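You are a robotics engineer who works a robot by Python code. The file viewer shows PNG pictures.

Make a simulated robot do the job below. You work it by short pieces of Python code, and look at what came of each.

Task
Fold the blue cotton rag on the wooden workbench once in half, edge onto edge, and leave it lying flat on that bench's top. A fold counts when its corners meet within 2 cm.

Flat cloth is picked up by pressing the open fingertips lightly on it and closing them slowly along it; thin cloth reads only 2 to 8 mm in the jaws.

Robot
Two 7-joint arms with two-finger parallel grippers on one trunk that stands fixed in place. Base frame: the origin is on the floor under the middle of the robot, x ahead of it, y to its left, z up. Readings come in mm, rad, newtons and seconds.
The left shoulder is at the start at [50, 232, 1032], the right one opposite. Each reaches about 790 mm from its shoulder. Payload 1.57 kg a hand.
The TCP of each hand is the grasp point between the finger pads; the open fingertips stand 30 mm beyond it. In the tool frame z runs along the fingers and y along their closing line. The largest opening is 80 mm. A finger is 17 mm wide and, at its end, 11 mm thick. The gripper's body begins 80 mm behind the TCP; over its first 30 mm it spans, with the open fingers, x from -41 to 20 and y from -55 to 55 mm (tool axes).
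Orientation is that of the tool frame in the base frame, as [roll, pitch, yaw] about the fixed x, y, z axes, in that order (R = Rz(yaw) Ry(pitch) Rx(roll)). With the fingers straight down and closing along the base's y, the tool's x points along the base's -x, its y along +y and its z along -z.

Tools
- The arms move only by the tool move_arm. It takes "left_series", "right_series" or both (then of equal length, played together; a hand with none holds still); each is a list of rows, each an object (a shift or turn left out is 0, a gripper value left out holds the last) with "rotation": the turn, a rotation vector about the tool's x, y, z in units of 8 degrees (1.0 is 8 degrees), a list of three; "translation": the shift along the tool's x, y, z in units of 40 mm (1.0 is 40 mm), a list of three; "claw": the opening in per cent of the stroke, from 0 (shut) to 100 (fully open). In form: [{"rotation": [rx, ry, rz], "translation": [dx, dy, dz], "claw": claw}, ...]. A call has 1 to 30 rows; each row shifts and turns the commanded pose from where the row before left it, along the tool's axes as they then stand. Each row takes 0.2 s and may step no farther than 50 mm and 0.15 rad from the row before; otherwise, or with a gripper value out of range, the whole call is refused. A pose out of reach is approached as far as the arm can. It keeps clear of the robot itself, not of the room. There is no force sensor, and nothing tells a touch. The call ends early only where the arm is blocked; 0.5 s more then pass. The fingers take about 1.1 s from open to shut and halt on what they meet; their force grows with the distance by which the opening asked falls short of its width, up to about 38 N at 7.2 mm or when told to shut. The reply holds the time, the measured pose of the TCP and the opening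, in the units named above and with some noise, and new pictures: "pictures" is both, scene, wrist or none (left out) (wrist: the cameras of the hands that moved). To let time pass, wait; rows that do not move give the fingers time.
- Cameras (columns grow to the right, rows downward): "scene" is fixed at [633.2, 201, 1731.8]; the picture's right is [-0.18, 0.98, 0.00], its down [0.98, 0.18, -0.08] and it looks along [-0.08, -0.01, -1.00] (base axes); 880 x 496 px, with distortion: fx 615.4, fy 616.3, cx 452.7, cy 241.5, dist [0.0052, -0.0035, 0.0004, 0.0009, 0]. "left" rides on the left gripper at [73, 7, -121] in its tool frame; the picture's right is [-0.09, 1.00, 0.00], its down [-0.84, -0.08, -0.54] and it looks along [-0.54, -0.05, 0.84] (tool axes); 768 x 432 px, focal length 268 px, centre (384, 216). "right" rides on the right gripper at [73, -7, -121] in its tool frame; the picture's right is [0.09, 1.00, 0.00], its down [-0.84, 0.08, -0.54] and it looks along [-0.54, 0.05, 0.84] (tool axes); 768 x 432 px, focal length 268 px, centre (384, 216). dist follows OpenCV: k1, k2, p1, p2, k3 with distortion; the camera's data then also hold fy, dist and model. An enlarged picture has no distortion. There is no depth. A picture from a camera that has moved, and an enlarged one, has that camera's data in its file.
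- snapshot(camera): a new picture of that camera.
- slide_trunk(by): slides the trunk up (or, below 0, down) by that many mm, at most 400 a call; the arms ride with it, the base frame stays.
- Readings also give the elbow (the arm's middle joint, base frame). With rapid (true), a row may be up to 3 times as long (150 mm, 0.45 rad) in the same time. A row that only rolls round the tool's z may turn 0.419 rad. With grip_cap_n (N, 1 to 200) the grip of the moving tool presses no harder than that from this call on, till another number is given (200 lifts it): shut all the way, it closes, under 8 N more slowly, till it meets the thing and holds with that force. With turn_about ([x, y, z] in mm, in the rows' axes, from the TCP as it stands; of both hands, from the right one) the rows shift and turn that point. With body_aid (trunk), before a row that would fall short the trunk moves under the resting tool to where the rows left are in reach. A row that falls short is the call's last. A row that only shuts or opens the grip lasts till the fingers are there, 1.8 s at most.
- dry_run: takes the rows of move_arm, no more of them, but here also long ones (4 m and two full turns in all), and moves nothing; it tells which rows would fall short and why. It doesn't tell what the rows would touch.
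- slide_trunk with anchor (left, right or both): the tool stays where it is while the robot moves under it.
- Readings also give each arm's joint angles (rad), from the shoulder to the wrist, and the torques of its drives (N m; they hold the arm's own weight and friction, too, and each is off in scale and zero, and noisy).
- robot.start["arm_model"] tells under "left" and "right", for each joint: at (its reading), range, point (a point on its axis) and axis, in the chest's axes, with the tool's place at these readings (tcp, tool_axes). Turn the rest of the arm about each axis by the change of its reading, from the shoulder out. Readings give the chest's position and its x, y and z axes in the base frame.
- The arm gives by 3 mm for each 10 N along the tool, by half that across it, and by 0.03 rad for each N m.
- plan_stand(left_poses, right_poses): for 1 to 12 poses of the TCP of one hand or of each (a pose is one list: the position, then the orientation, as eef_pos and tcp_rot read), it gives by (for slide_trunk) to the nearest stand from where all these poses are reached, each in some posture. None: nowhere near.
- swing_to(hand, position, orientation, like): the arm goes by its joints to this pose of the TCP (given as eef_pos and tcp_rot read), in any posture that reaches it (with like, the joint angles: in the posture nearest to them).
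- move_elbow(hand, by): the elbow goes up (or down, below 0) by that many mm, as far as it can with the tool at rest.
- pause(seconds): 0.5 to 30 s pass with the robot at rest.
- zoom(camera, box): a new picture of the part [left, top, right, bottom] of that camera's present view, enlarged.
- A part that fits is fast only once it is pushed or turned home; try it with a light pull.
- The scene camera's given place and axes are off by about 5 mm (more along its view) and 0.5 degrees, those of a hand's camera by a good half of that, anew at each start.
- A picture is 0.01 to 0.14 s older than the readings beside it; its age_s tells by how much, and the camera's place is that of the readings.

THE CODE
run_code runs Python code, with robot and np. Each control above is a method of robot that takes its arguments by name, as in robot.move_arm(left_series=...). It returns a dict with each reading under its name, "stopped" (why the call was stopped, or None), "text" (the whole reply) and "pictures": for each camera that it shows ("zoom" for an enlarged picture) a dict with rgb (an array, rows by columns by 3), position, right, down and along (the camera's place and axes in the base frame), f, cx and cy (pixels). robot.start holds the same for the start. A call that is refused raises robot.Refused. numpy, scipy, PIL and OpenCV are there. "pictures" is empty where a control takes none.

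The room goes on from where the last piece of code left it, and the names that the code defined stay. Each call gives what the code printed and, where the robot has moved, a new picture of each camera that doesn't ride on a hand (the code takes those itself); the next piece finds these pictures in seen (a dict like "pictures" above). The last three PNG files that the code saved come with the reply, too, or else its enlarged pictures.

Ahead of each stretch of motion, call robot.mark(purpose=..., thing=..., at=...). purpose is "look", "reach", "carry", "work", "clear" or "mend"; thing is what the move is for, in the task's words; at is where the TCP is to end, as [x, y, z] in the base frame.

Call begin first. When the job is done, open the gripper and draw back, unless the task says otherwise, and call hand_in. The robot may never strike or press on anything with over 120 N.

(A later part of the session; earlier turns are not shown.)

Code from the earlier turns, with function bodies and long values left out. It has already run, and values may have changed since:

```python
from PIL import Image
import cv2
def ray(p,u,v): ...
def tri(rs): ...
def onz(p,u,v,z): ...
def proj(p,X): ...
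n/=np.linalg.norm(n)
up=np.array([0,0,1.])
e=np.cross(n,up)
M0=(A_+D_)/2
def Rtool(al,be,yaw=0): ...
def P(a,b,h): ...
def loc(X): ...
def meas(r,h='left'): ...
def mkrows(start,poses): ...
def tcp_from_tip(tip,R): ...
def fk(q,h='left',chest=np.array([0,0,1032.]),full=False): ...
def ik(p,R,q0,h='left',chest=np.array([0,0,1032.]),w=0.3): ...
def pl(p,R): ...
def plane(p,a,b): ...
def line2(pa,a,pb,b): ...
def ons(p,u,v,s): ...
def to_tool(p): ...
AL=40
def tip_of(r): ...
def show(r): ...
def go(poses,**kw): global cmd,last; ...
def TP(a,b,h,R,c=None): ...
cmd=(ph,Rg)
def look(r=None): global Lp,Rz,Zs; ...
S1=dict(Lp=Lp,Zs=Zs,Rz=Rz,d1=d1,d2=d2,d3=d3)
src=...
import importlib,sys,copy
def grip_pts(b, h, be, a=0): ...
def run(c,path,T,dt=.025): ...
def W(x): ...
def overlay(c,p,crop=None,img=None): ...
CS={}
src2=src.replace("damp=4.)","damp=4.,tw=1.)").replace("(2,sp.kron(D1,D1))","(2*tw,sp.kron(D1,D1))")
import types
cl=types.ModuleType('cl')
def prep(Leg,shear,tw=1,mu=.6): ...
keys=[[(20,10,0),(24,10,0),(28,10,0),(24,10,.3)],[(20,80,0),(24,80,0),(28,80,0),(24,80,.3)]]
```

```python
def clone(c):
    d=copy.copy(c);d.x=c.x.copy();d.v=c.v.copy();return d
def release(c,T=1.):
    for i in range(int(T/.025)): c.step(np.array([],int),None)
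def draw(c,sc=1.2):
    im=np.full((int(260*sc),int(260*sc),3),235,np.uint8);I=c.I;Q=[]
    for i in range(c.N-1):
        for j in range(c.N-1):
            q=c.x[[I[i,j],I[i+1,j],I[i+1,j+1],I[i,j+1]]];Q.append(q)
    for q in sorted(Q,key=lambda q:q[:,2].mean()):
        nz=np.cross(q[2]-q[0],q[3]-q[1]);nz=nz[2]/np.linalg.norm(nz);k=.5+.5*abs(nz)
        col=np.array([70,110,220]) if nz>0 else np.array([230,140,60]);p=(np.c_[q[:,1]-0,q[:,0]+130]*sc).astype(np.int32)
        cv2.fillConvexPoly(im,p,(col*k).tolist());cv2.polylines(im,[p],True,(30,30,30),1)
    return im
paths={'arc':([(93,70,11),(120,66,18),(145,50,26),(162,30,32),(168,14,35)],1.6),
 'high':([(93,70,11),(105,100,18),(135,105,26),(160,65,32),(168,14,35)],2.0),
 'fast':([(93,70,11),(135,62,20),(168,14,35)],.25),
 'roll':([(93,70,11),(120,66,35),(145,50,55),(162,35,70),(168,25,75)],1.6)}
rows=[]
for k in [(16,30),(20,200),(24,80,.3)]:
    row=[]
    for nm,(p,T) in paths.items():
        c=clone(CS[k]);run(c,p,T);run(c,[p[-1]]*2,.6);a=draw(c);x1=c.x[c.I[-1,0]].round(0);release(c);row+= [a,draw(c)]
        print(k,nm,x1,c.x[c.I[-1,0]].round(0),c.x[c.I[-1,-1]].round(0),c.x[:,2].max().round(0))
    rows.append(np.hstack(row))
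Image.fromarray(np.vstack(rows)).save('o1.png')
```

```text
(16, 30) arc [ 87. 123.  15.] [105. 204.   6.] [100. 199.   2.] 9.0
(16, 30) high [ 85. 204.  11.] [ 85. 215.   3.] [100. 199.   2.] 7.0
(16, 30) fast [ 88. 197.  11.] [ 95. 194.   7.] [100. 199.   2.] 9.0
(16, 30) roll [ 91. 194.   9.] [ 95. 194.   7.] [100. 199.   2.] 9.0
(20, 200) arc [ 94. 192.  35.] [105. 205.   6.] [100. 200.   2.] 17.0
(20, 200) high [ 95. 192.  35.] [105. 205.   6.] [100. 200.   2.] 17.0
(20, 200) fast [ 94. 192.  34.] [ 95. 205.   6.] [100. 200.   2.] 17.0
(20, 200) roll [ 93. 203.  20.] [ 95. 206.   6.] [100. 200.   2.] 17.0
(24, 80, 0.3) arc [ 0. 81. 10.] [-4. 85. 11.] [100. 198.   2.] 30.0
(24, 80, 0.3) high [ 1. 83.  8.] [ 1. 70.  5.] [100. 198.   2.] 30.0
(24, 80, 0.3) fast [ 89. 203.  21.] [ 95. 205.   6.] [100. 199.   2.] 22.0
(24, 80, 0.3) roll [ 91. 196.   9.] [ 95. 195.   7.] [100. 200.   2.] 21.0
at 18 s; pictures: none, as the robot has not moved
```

View /workdir/runs/start0/o1.png

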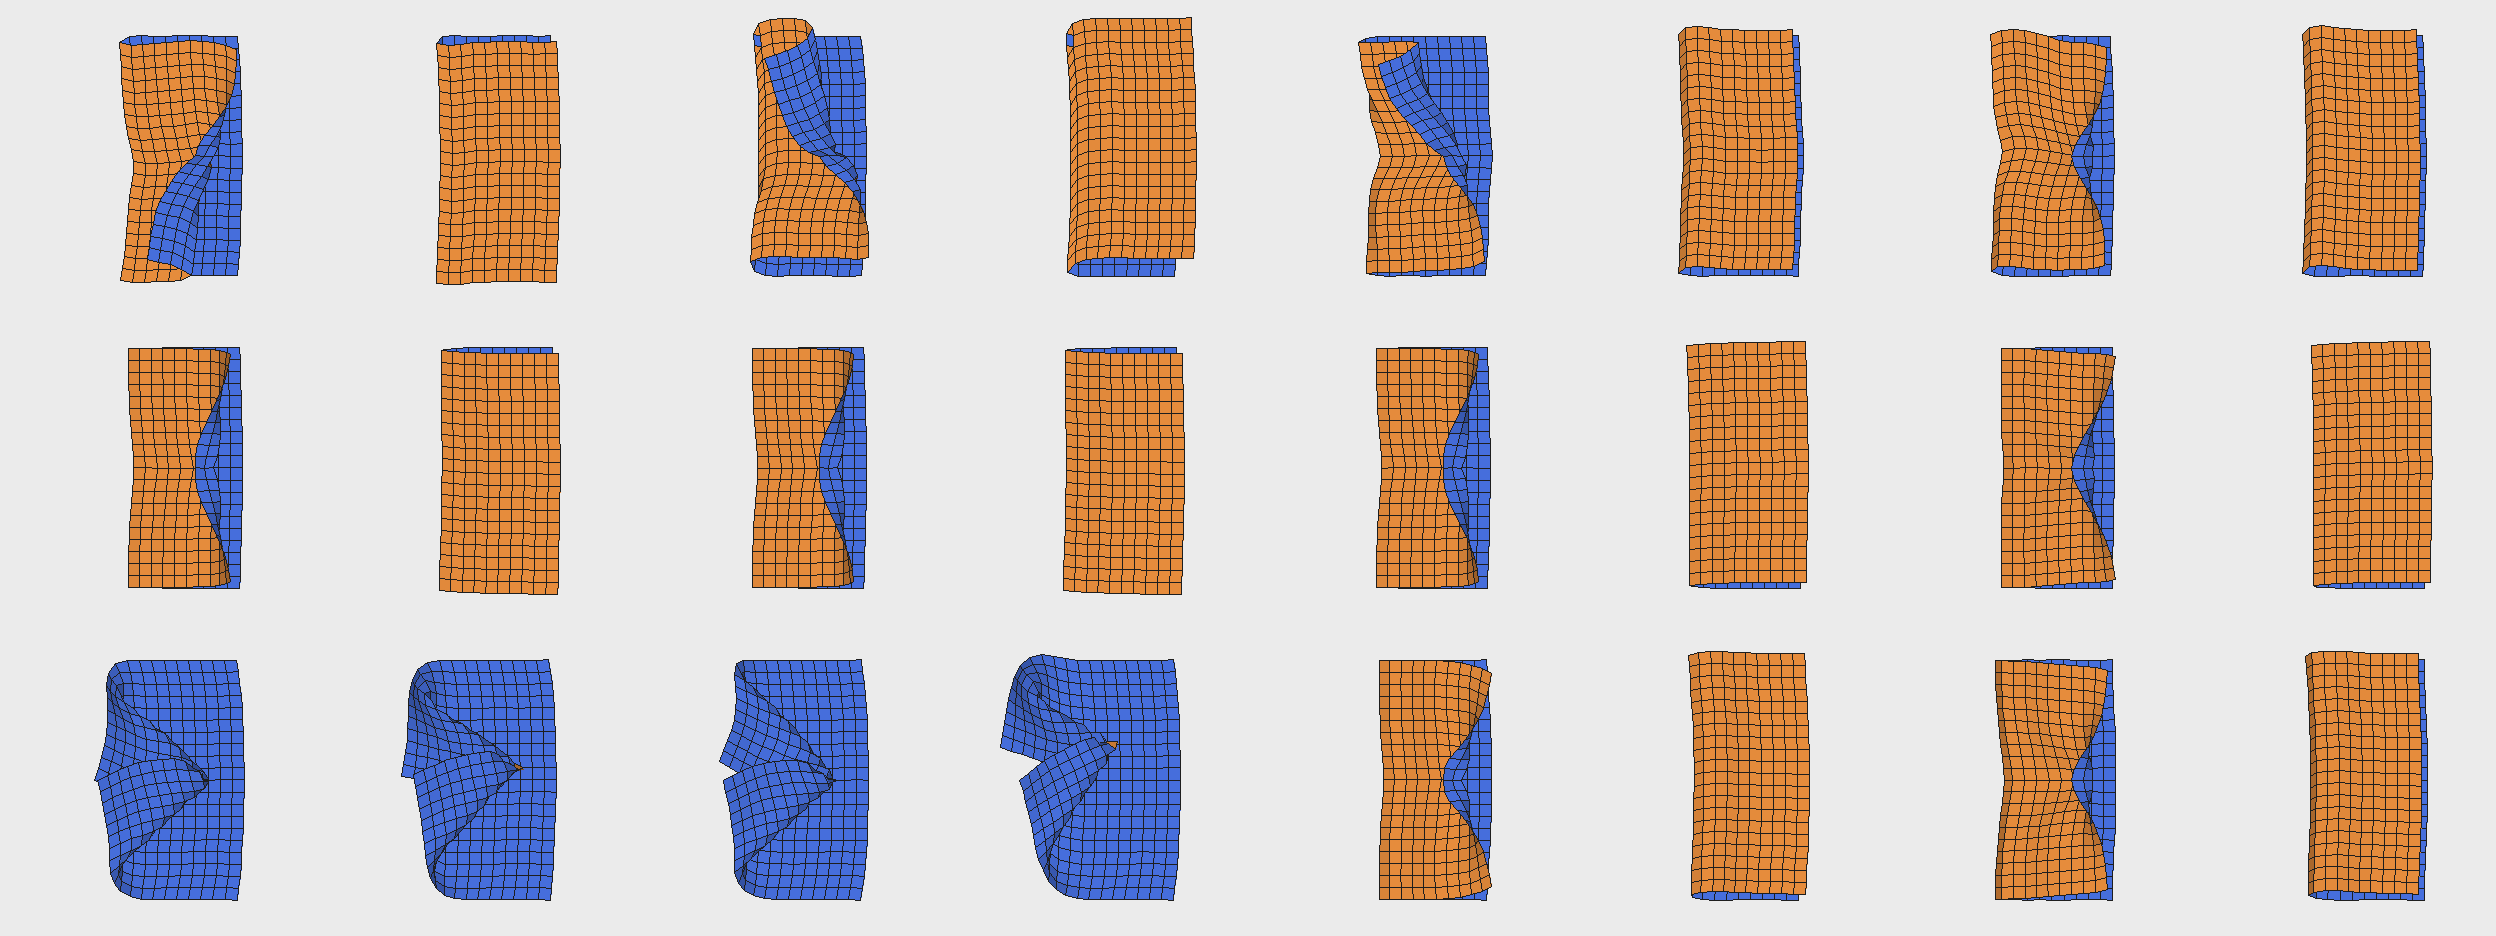

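```python
paths={'roll70':([(93,70,11),(112,69,32),(132,62,52),(150,48,70)],1.6),
 'roll70fast':([(93,70,11),(112,69,32),(132,62,52),(150,48,70)],.6),
 'roll90':([(93,70,11),(110,70,38),(128,66,64),(148,55,90)],2.0),
 'far':([(93,70,11),(120,66,32),(145,55,52),(165,42,70)],1.6)}
rows=[]
for k in [(12,30),(16,30),(16,200),(20,10,0),(24,10,0),(20,80,0),(24,80,.3)]:
    row=[]
    for nm,(p,T) in paths.items():
        c=clone(CS[k]);run(c,p,T,.04);run(c,[p[-1]]*2,.4,.04);a=draw(c,.8);x1=c.x[c.I[-1,0]].round(0)
        run(c,[p[-1],(168,20,42)],.8,.04);release(c,.6);row+= [a,draw(c,.8)]
    rows.append(np.hstack(row))
Image.fromarray(np.vstack(rows)).save('o2.png')
for al2,be2 in [(44,70),(48,70),(52,80),(55,90)]:
    ps=[TP(5,b,h,Rtool(AL+(al2-AL)*s,11+(be2-11)*s)) for b,h,s in [(112,74,.35),(132,67,.7),(152,55,1),(168,30,.55)]]
    print(al2,be2,robot.dry_run(left_series=mkrows(cmd,ps))['text'])
```

```text
44 70 every row is in reach
48 70 every row is in reach
52 80 every row is in reach
55 90 every row is in reach
at 18 s; pictures: scene, o2.png
```

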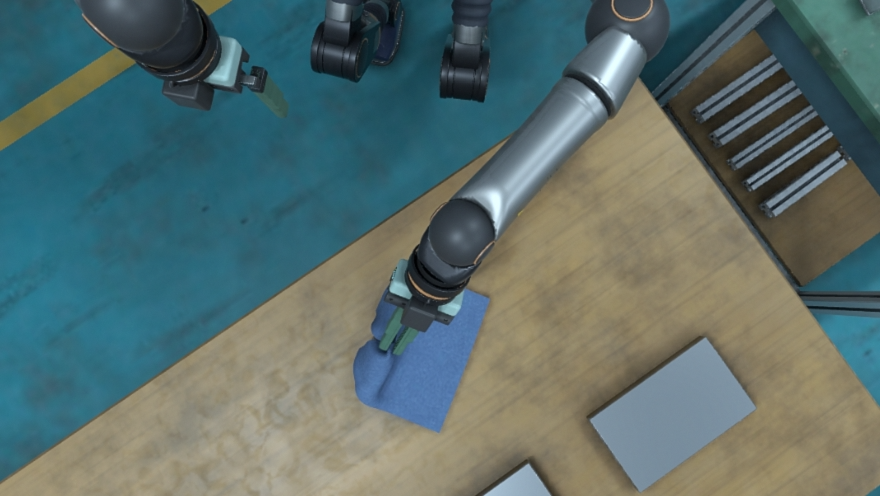

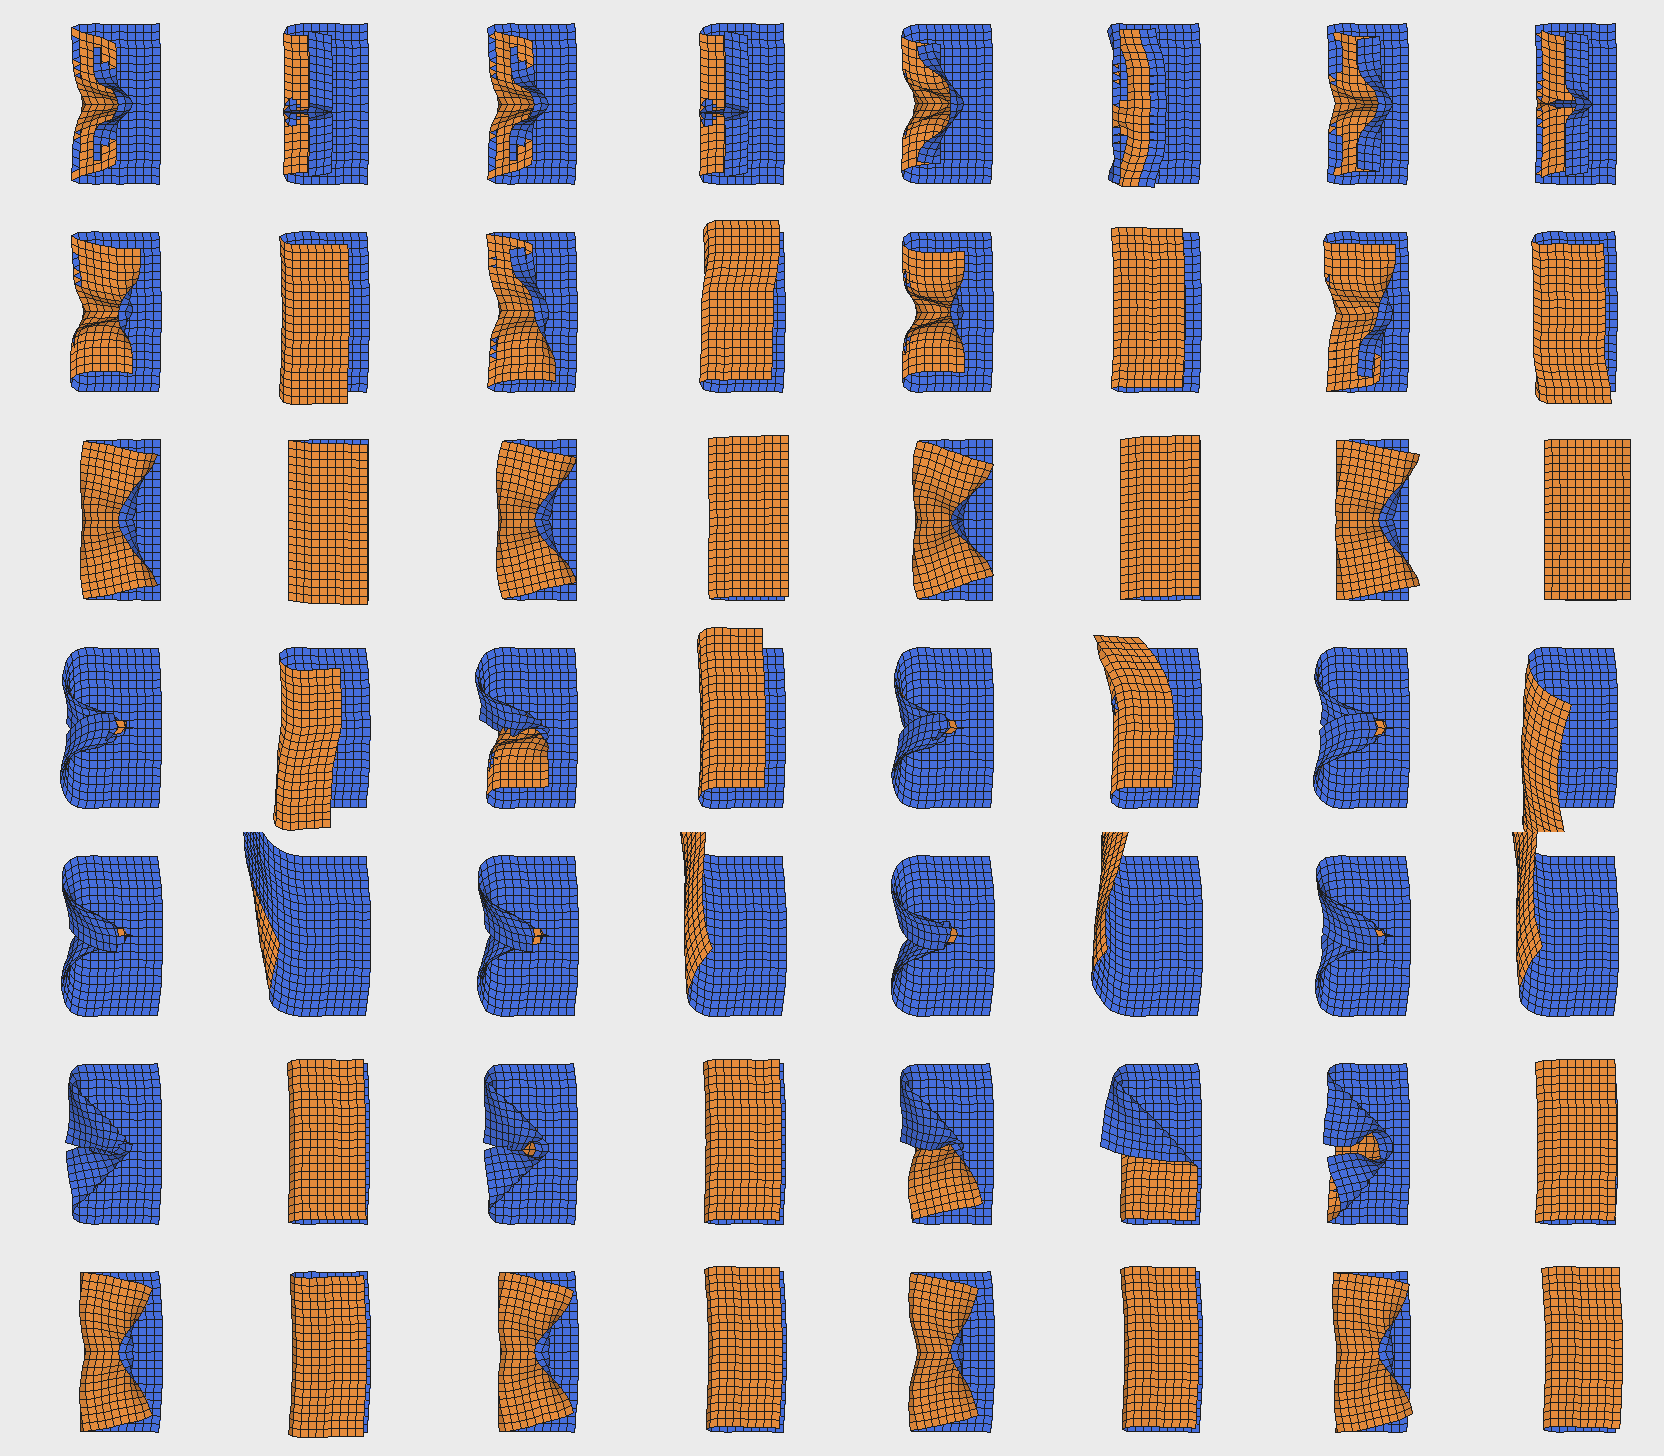

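```python
ss=np.array([.09,.22,.35,.48,.61,.74,.87,1.0])
poses=[TP(5,93+62*s,75-21*s*s,Rtool(AL+6*s,11+59*s)) for s in ss]
print([round(np.linalg.norm(x['rotation'])*np.radians(8),3) for x in mkrows(cmd,poses)])
r=go(poses,pictures='none'); print(r['left_elbow'],r['left_joint angles'])
look()
```

```text
[np.float64(0.093), np.float64(0.135), np.float64(0.135), np.float64(0.135), np.float64(0.135), np.float64(0.135), np.float64(0.135), np.float64(0.135)]
t 20.0 tip [  6.1 155.9  56.1] cmd tip [  5. 155.  54.] rot err [ 0.005  -0.0068  0.0039] w 5.0 tq [14.91, 1.82, 2.97, 2.4, 0.66, 0.24, 0.06] stopped None
[305.0, 368.0, 970.3] [1.297, 0.543, -1.098, 0.614, 2.454, -0.925, -0.091]
at 20 s; pictures: scene, l.png, r.png, s.png
```

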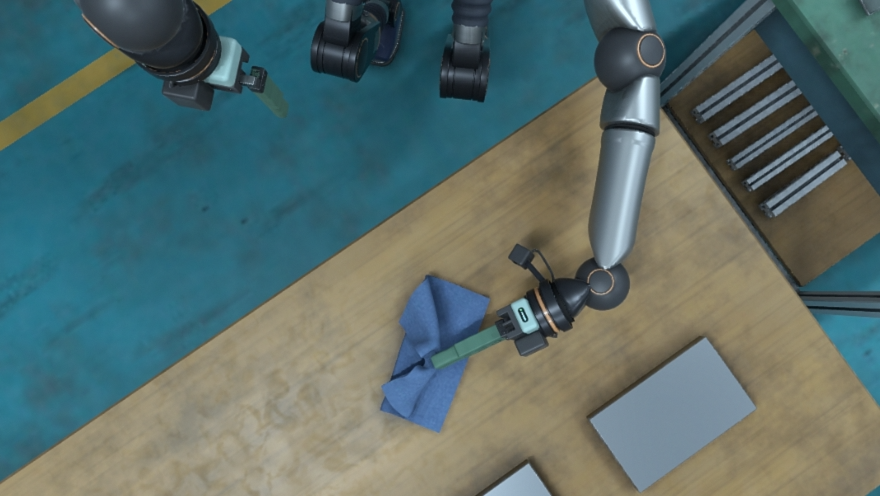

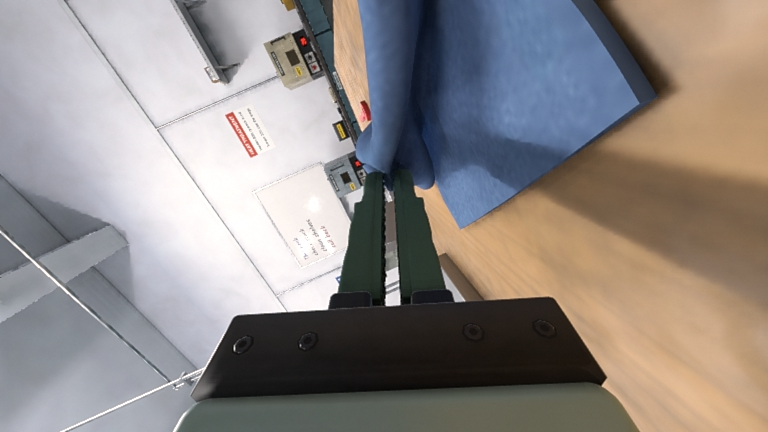

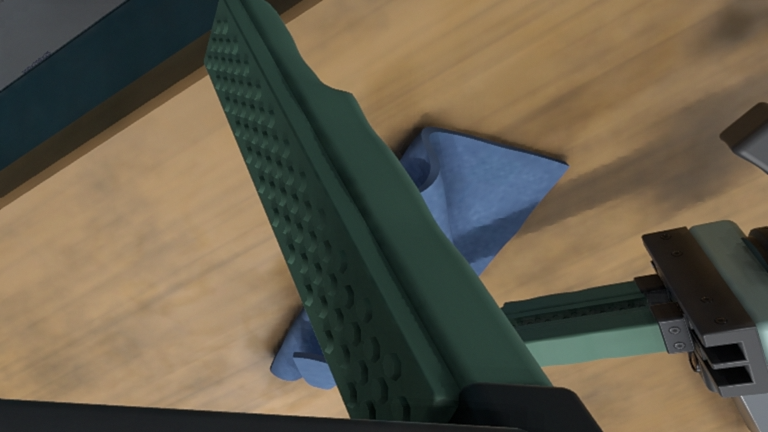

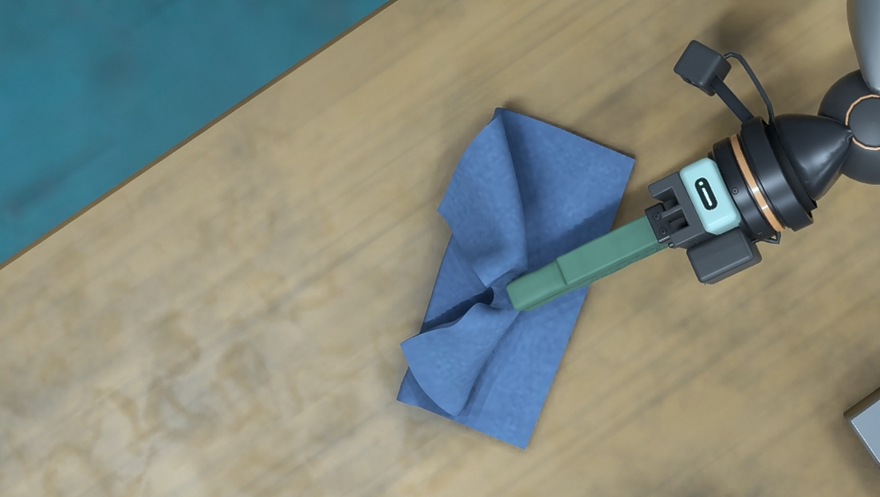

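```python
d1=robot.zoom(camera='scene',box=[360,265,510,440])['pictures']['zoom']
d3=robot.zoom(camera='left',box=[310,110,490,230])['pictures']['zoom']
d2=robot.zoom(camera='right',box=[460,210,590,320])['pictures']['zoom']
S2=dict(Lp=Lp,Zs=Zs,Rz=Rz,d1=d1,d2=d2,d3=d3)
print('A tip',[loc(onz(Zs,439,210,z)) for z in (870,890,910)],'D tip',[loc(onz(Zs,400,344,z)) for z in (870,890,910)])
print('fold ends',loc(onz(Zs,499,107,856)),loc(onz(Zs,397,399,856)),'B',loc(onz(Zs,635,160,854)),'C',loc(onz(Zs,526,449,854)))
```

```text
A tip [array([-22.4,  88.3,  20. ]), array([-24. ,  89.5,  40. ]), array([-25.5,  90.8,  60. ])] D tip [array([65.3, 96.8, 20. ]), array([61.7, 97.9, 40. ]), array([58.1, 98.9, 60. ])]
fold ends [-98.   99.1   6. ] [100.9 107.4   6. ] B [-98.4 194.7   4. ] C [100.2 196.6   4. ]
at 20 s; pictures: 090_zoom.png, 091_zoom.png, 092_zoom.png
```

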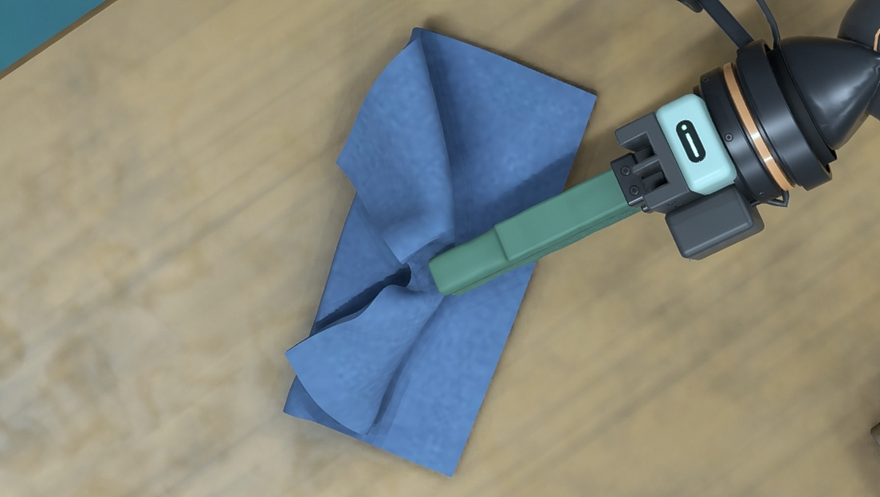

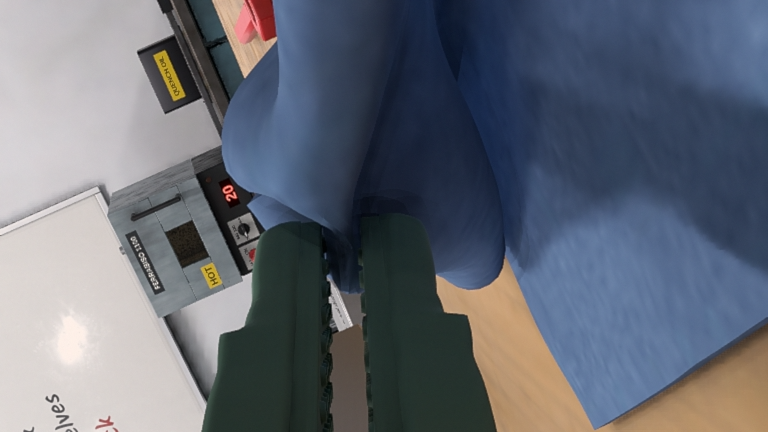

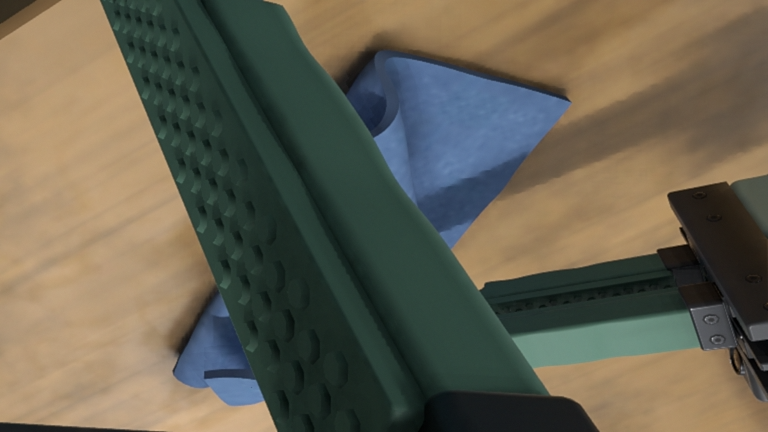

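```python
poses=[TP(5,b,h,Rtool(46,be)) for b,h,be in [(162,46,66),(168,36,59),(172,25,52)]]
r=go(poses,pictures='none'); print(r['left_elbow'],r['left_joint angles'])
look()
d1=robot.zoom(camera='scene',box=[360,265,510,440])['pictures']['zoom'];Image.fromarray(d1['rgb']).save('s.png')
```

```text
t 21.4 tip [  7.6 172.8  25.3] cmd tip [  5. 172.  25.] rot err [ 0.0015 -0.002   0.0014] w 5.0 tq [15.14, 0.97, 3.28, 1.22, 0.5, 0.26, -0.04] stopped None
[303.6, 372.3, 986.5] [1.351, 0.572, -1.216, 0.675, 2.251, -0.862, -0.101]
at 21 s; pictures: scene, l.png, r.png, s.png
```

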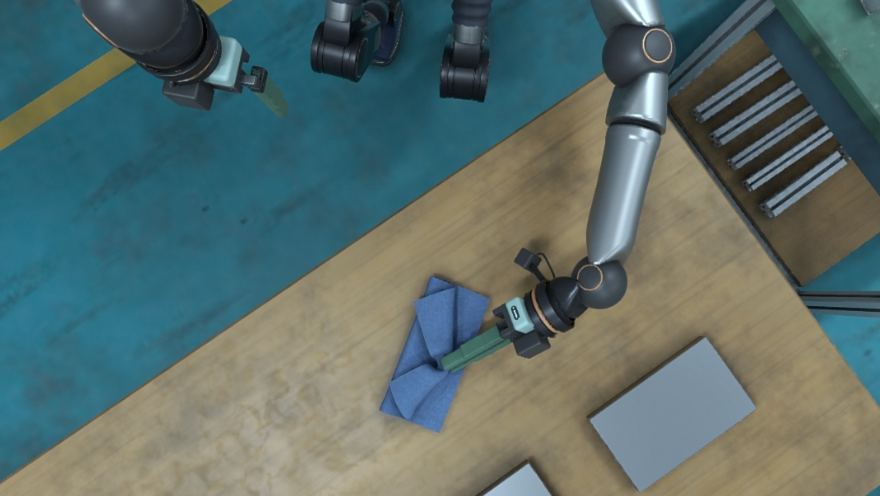

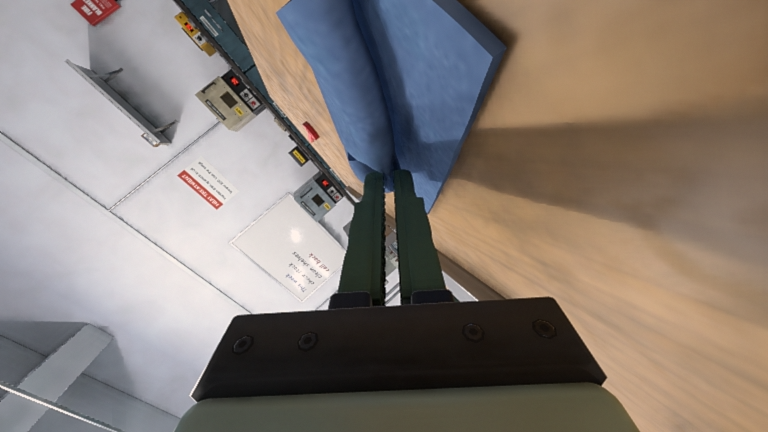

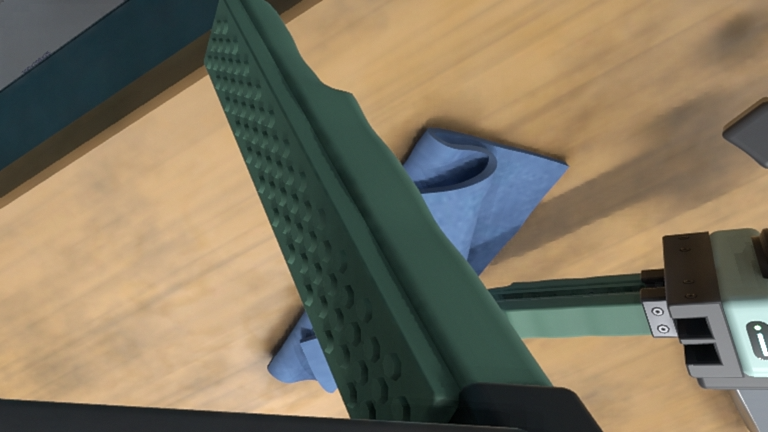

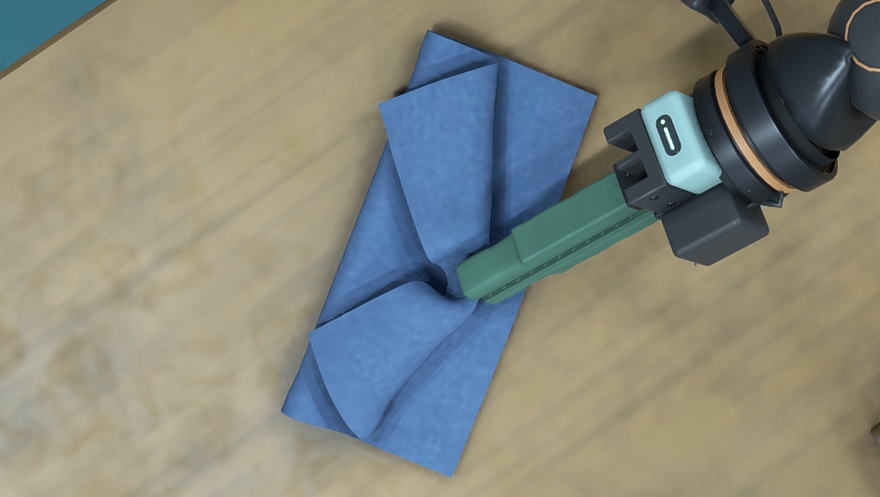

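```python
Rr=Rtool(46,52); f_=Rr[:,2]
tip0=P(5,172,25)
pe=tcp_from_tip(tip0-60*f_+22*up,Rtool(46,42))
robot.mark(purpose='clear',thing='blue cotton rag',at=pe.round(0).tolist())
poses=[(tcp_from_tip(tip0+3*up,Rr),Rr,28),(tcp_from_tip(tip0-8*f_+6*up,Rr),Rr,None),(tcp_from_tip(tip0-25*f_+10*up,Rtool(46,50)),Rtool(46,50),None),(tcp_from_tip(tip0-45*f_+16*up,Rtool(46,46)),Rtool(46,46),None),(pe,Rtool(46,42),None)]
print(robot.dry_run(left_series=mkrows(cmd,poses))['text'])
r=go(poses,pictures='none'); print(r['left_elbow'],r['left_joint angles'])
look()
d1=robot.zoom(camera='scene',box=[360,265,510,440])['pictures']['zoom'];Image.fromarray(d1['rgb']).save('s.png')
```

```text
every row is in reach
t 23.0 tip [-37.2 205.2  73.3] cmd tip [-38.2 204.8  72.7] rot err [ 0.0026 -0.0029  0.0028] w 22.3 tq [13.07, 0.23, 4.92, 0.51, 0.55, 0.44, -0.05] stopped None
[270.1, 432.6, 1013.8] [1.466, 0.808, -1.309, 1.021, 2.073, -0.857, 0.103]
at 23 s; pictures: scene, l.png, r.png, s.png
```

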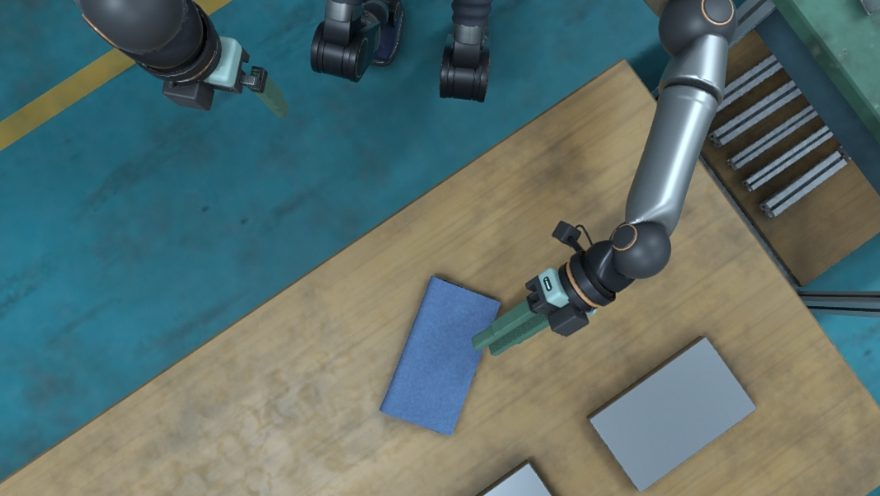

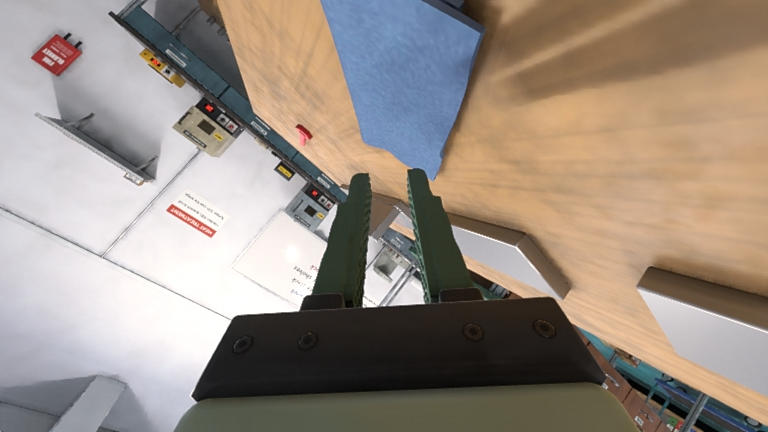

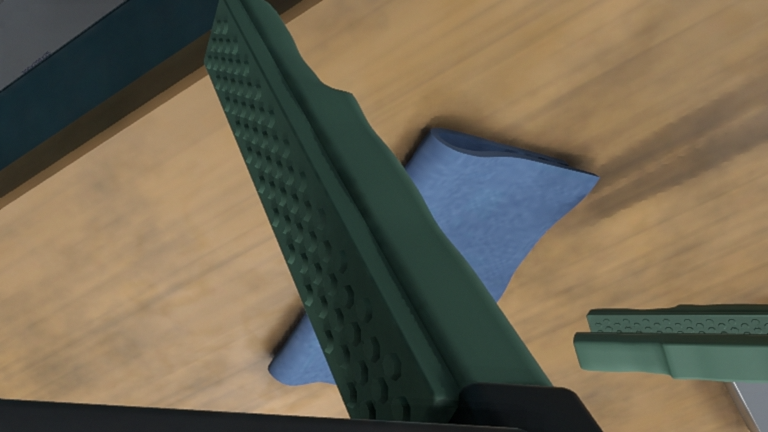

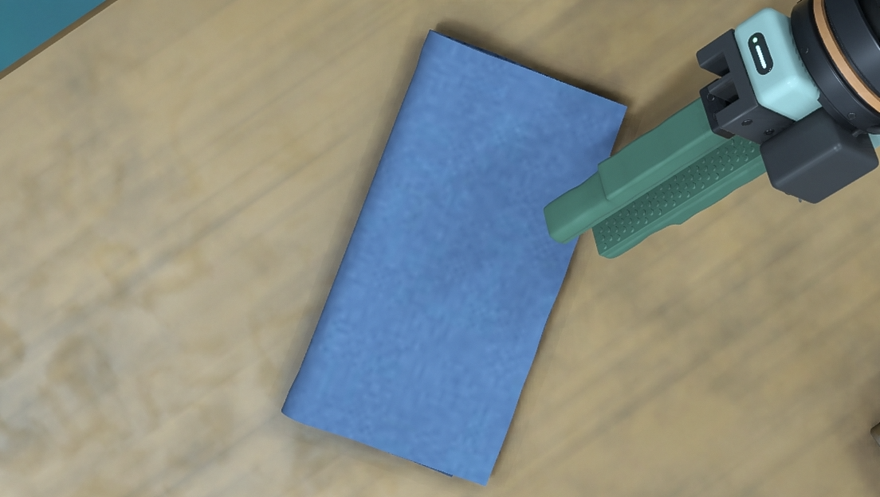

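```python
m1=robot.zoom(camera='scene',box=[410,405,490,450])['pictures']['zoom']
m2=robot.zoom(camera='scene',box=[450,275,530,320])['pictures']['zoom']
m3=robot.zoom(camera='left',box=[410,0,530,68])['pictures']['zoom']
print('C',loc(onz(S2['d1'],451,476,854)),'Dtop',loc(onz(d1,487,486,856)),'B',loc(onz(S2['d1'],597,96,854)),'Atop',loc(onz(d1,628,106,856)))
```

```text
C [100.4 195.4   4. ] Dtop [ 98.  213.4   6. ] B [-98.7 194.7   4. ] Atop [-99.7 210.8   6. ]
at 23 s; pictures: 106_zoom.png, 107_zoom.png, 108_zoom.png
```

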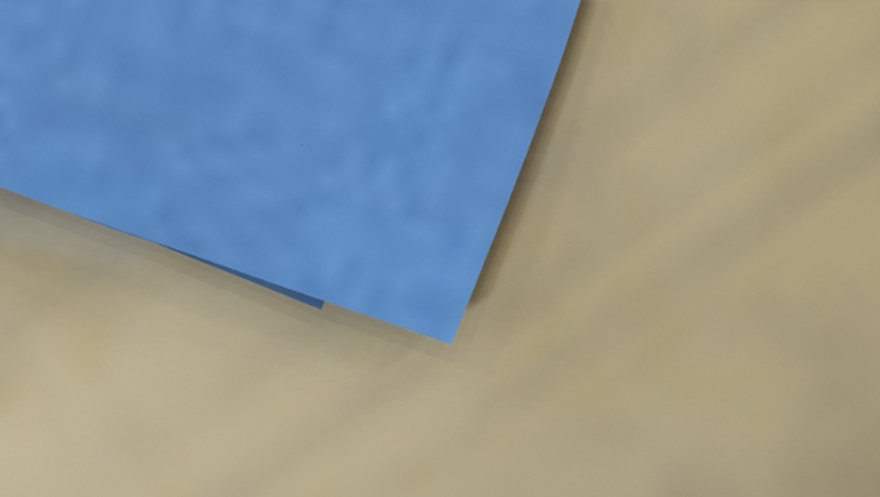

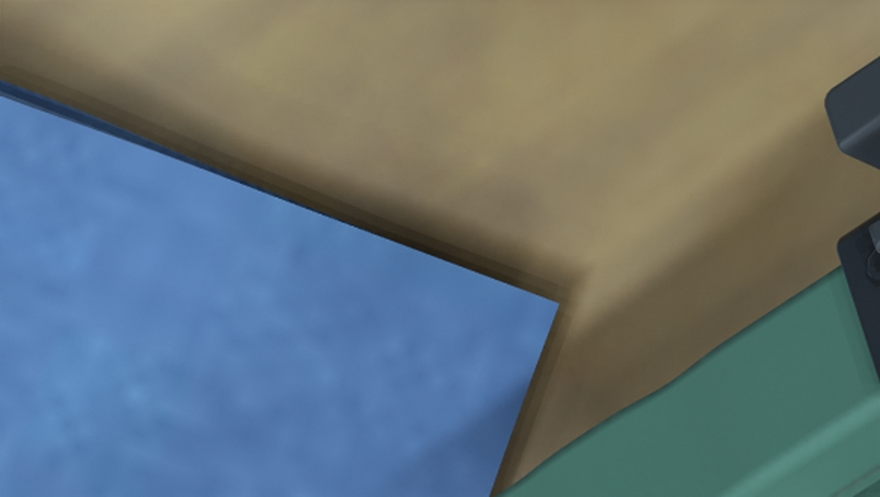

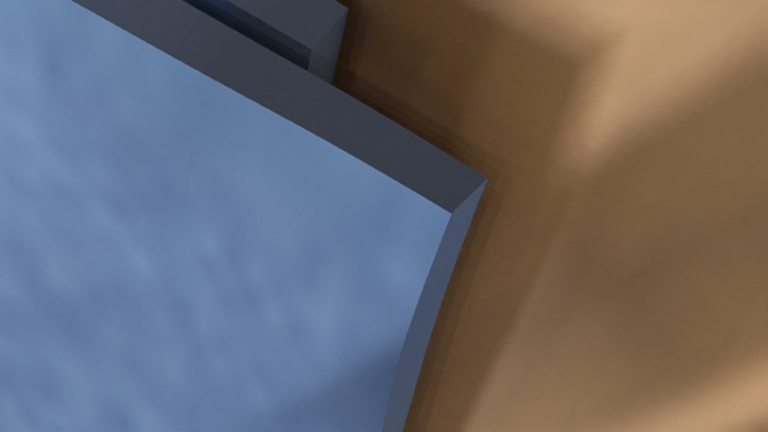

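```python
Cb=onz(m1,322,309,854)
for z in (856,858,860):
    Dt=onz(m1,452,344,z); print(z,loc(Cb),loc(Dt),np.linalg.norm(Dt-Cb).round(1))
X,er=tri([ray(m2,559,303),ray(m3,451,213)]);print('Atop',loc(X),er)
Bb=onz(m3,311,49,854);print('B by hand cam',loc(Bb),loc(onz(m3,348,9,850)),'Atop by hand cam',[loc(onz(m3,451,213,z)) for z in (856,858,860)])
m4=robot.zoom(camera='left',box=[350,20,530,200])['pictures']['zoom']
m5=robot.zoom(camera='right',box=[510,210,600,290])['pictures']['zoom']
m6=robot.zoom(camera='left',box=[395,120,475,190])['pictures']['zoom']
```

```text
856 [100.8 196.1   4. ] [ 98.4 212.9   6. ] 17.1
858 [100.8 196.1   4. ] [ 98.  212.7   8. ] 17.3
860 [100.8 196.1   4. ] [ 97.5 212.6  10. ] 17.8
Atop [-98.9 211.6   8.9] [1.3, 1.3]
B by hand cam [-99.  197.9   4. ] [-99.  198.1   0. ] Atop by hand cam [array([-95.4, 211.7,   6. ]), array([-97.4, 212.4,   8. ]), array([-99.5, 213.1,  10. ])]
at 23 s; pictures: 109_zoom.png, 110_zoom.png, 111_zoom.png
```

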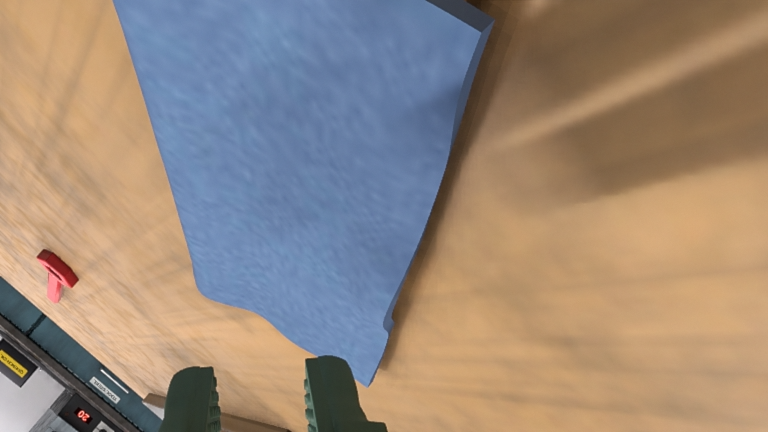

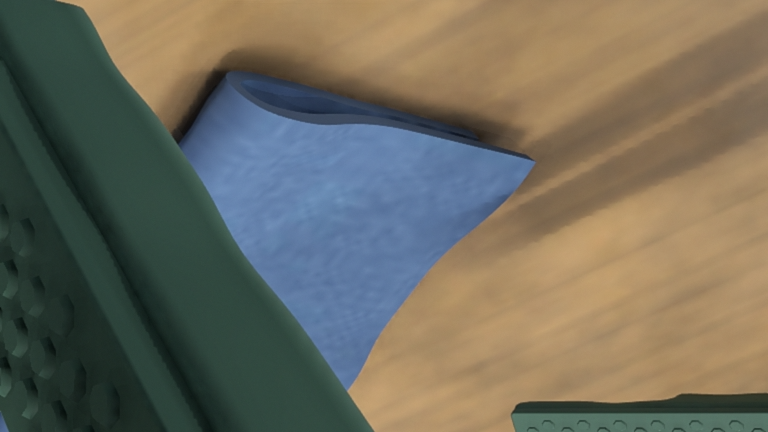

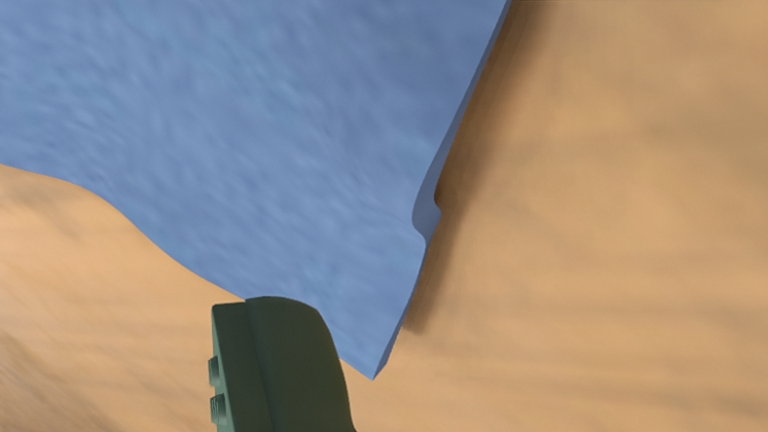

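```python
a0=np.array([-38.2,204.8,72.7]); a1=np.array([-95,235,175.])
ss=[.1,.3,.55,.8,.95,1]
poses=[TP(*(a0+(a1-a0)*s),Rtool(46-6*s,42-17*s),100 if i==0 else None) for i,s in enumerate(ss)]
t=robot.dry_run(left_series=mkrows(cmd,poses))['text']; print(t)
if 'every row' in t:
    robot.mark(purpose='clear',thing='blue cotton rag',at=poses[-1][0].round(0).tolist())
    r=go(poses,pictures='none'); print(r['left_elbow'])
    robot.pause(seconds=3)
m1b=robot.zoom(camera='scene',box=[410,405,490,450])['pictures']['zoom']
d1b=robot.zoom(camera='scene',box=[360,265,510,440])['pictures']['zoom']
m5b=robot.zoom(camera='right',box=[510,210,600,290])['pictures']['zoom']
```

```text
every row is in reach
t 24.7 tip [-93.8 233.8 176.1] cmd tip [-95. 235. 175.] rot err [-0.0031  0.0008 -0.0003] w 80.0 tq [12.24, -2.14, 4.34, -0.41, 0.23, 0.56, -0.02] stopped None
[253.4, 441.5, 1087.6]
at 28 s; pictures: scene, 115_zoom.png, 116_zoom.png, 117_zoom.png
```

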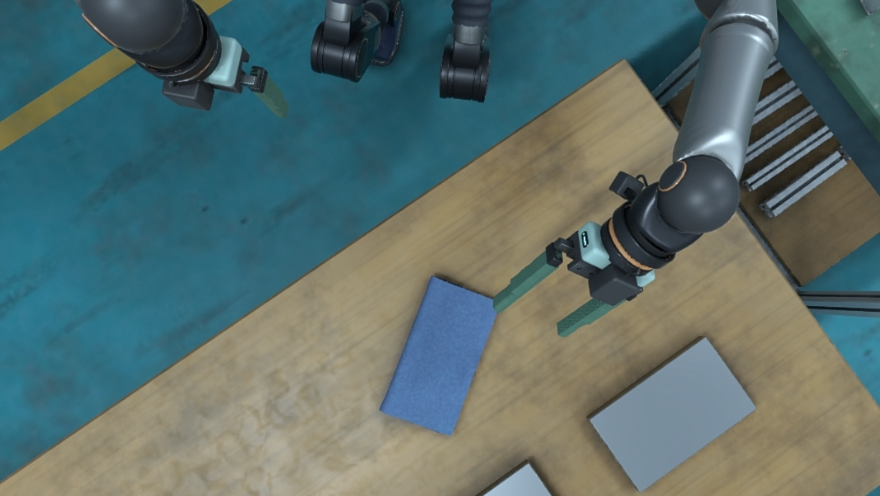

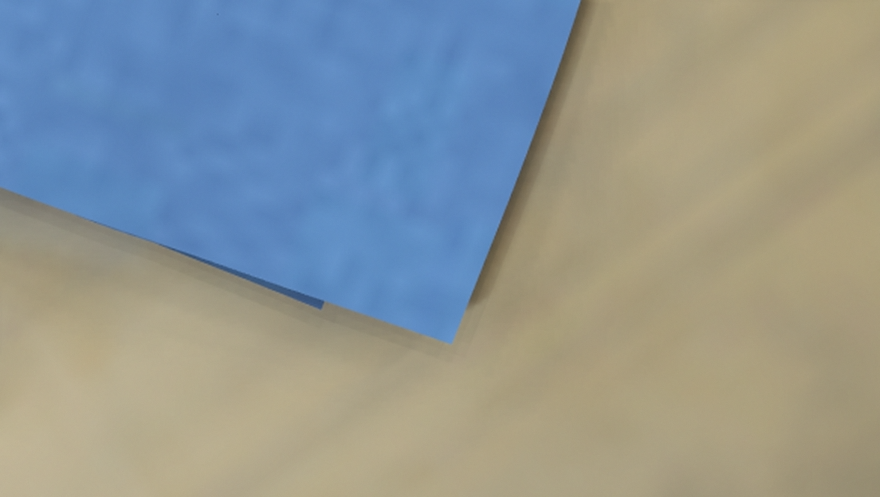

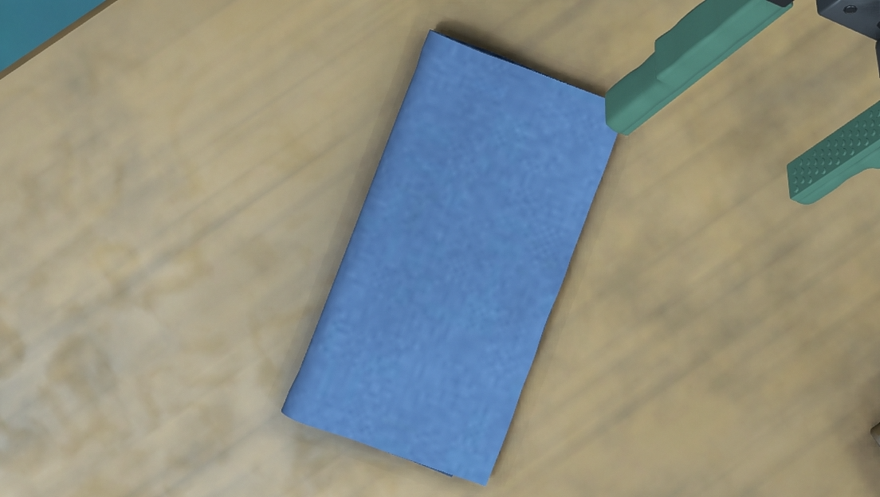

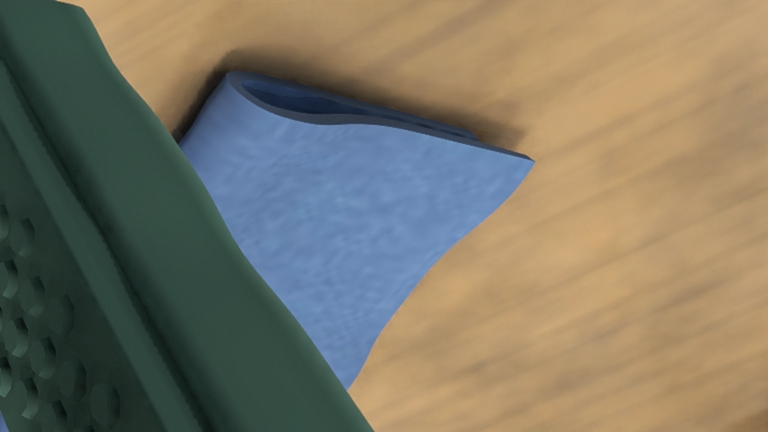

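```python
Dt,er=tri([ray(m1b,452,344),ray(m6,373,379)]); print('far',loc(Dt),er,np.linalg.norm(Dt-onz(m1b,322,309,854)).round(1))
At,er=tri([ray(m2,559,303),ray(m3,451,213),ray(m5b,535,161)]); Bb,er2=tri([ray(S2['d1'],597,96),ray(m3,311,49),ray(S2['d2'],570,101)])
print('near',loc(At),er,loc(Bb),er2,np.linalg.norm(At-Bb).round(1))
```

```text
far [ 98.1 213.8   8.1] [1.1, 1.1] 18.4
near [-100.6  212.2   11. ] [2.4, 1.2, 1.7] [-99.7 196.8   4.6] [2.3, 1.3, 1.7] 16.6
at 28 s; pictures: none, as the robot has not moved
```

Request:
hand_in()

```text
Handed in.
```

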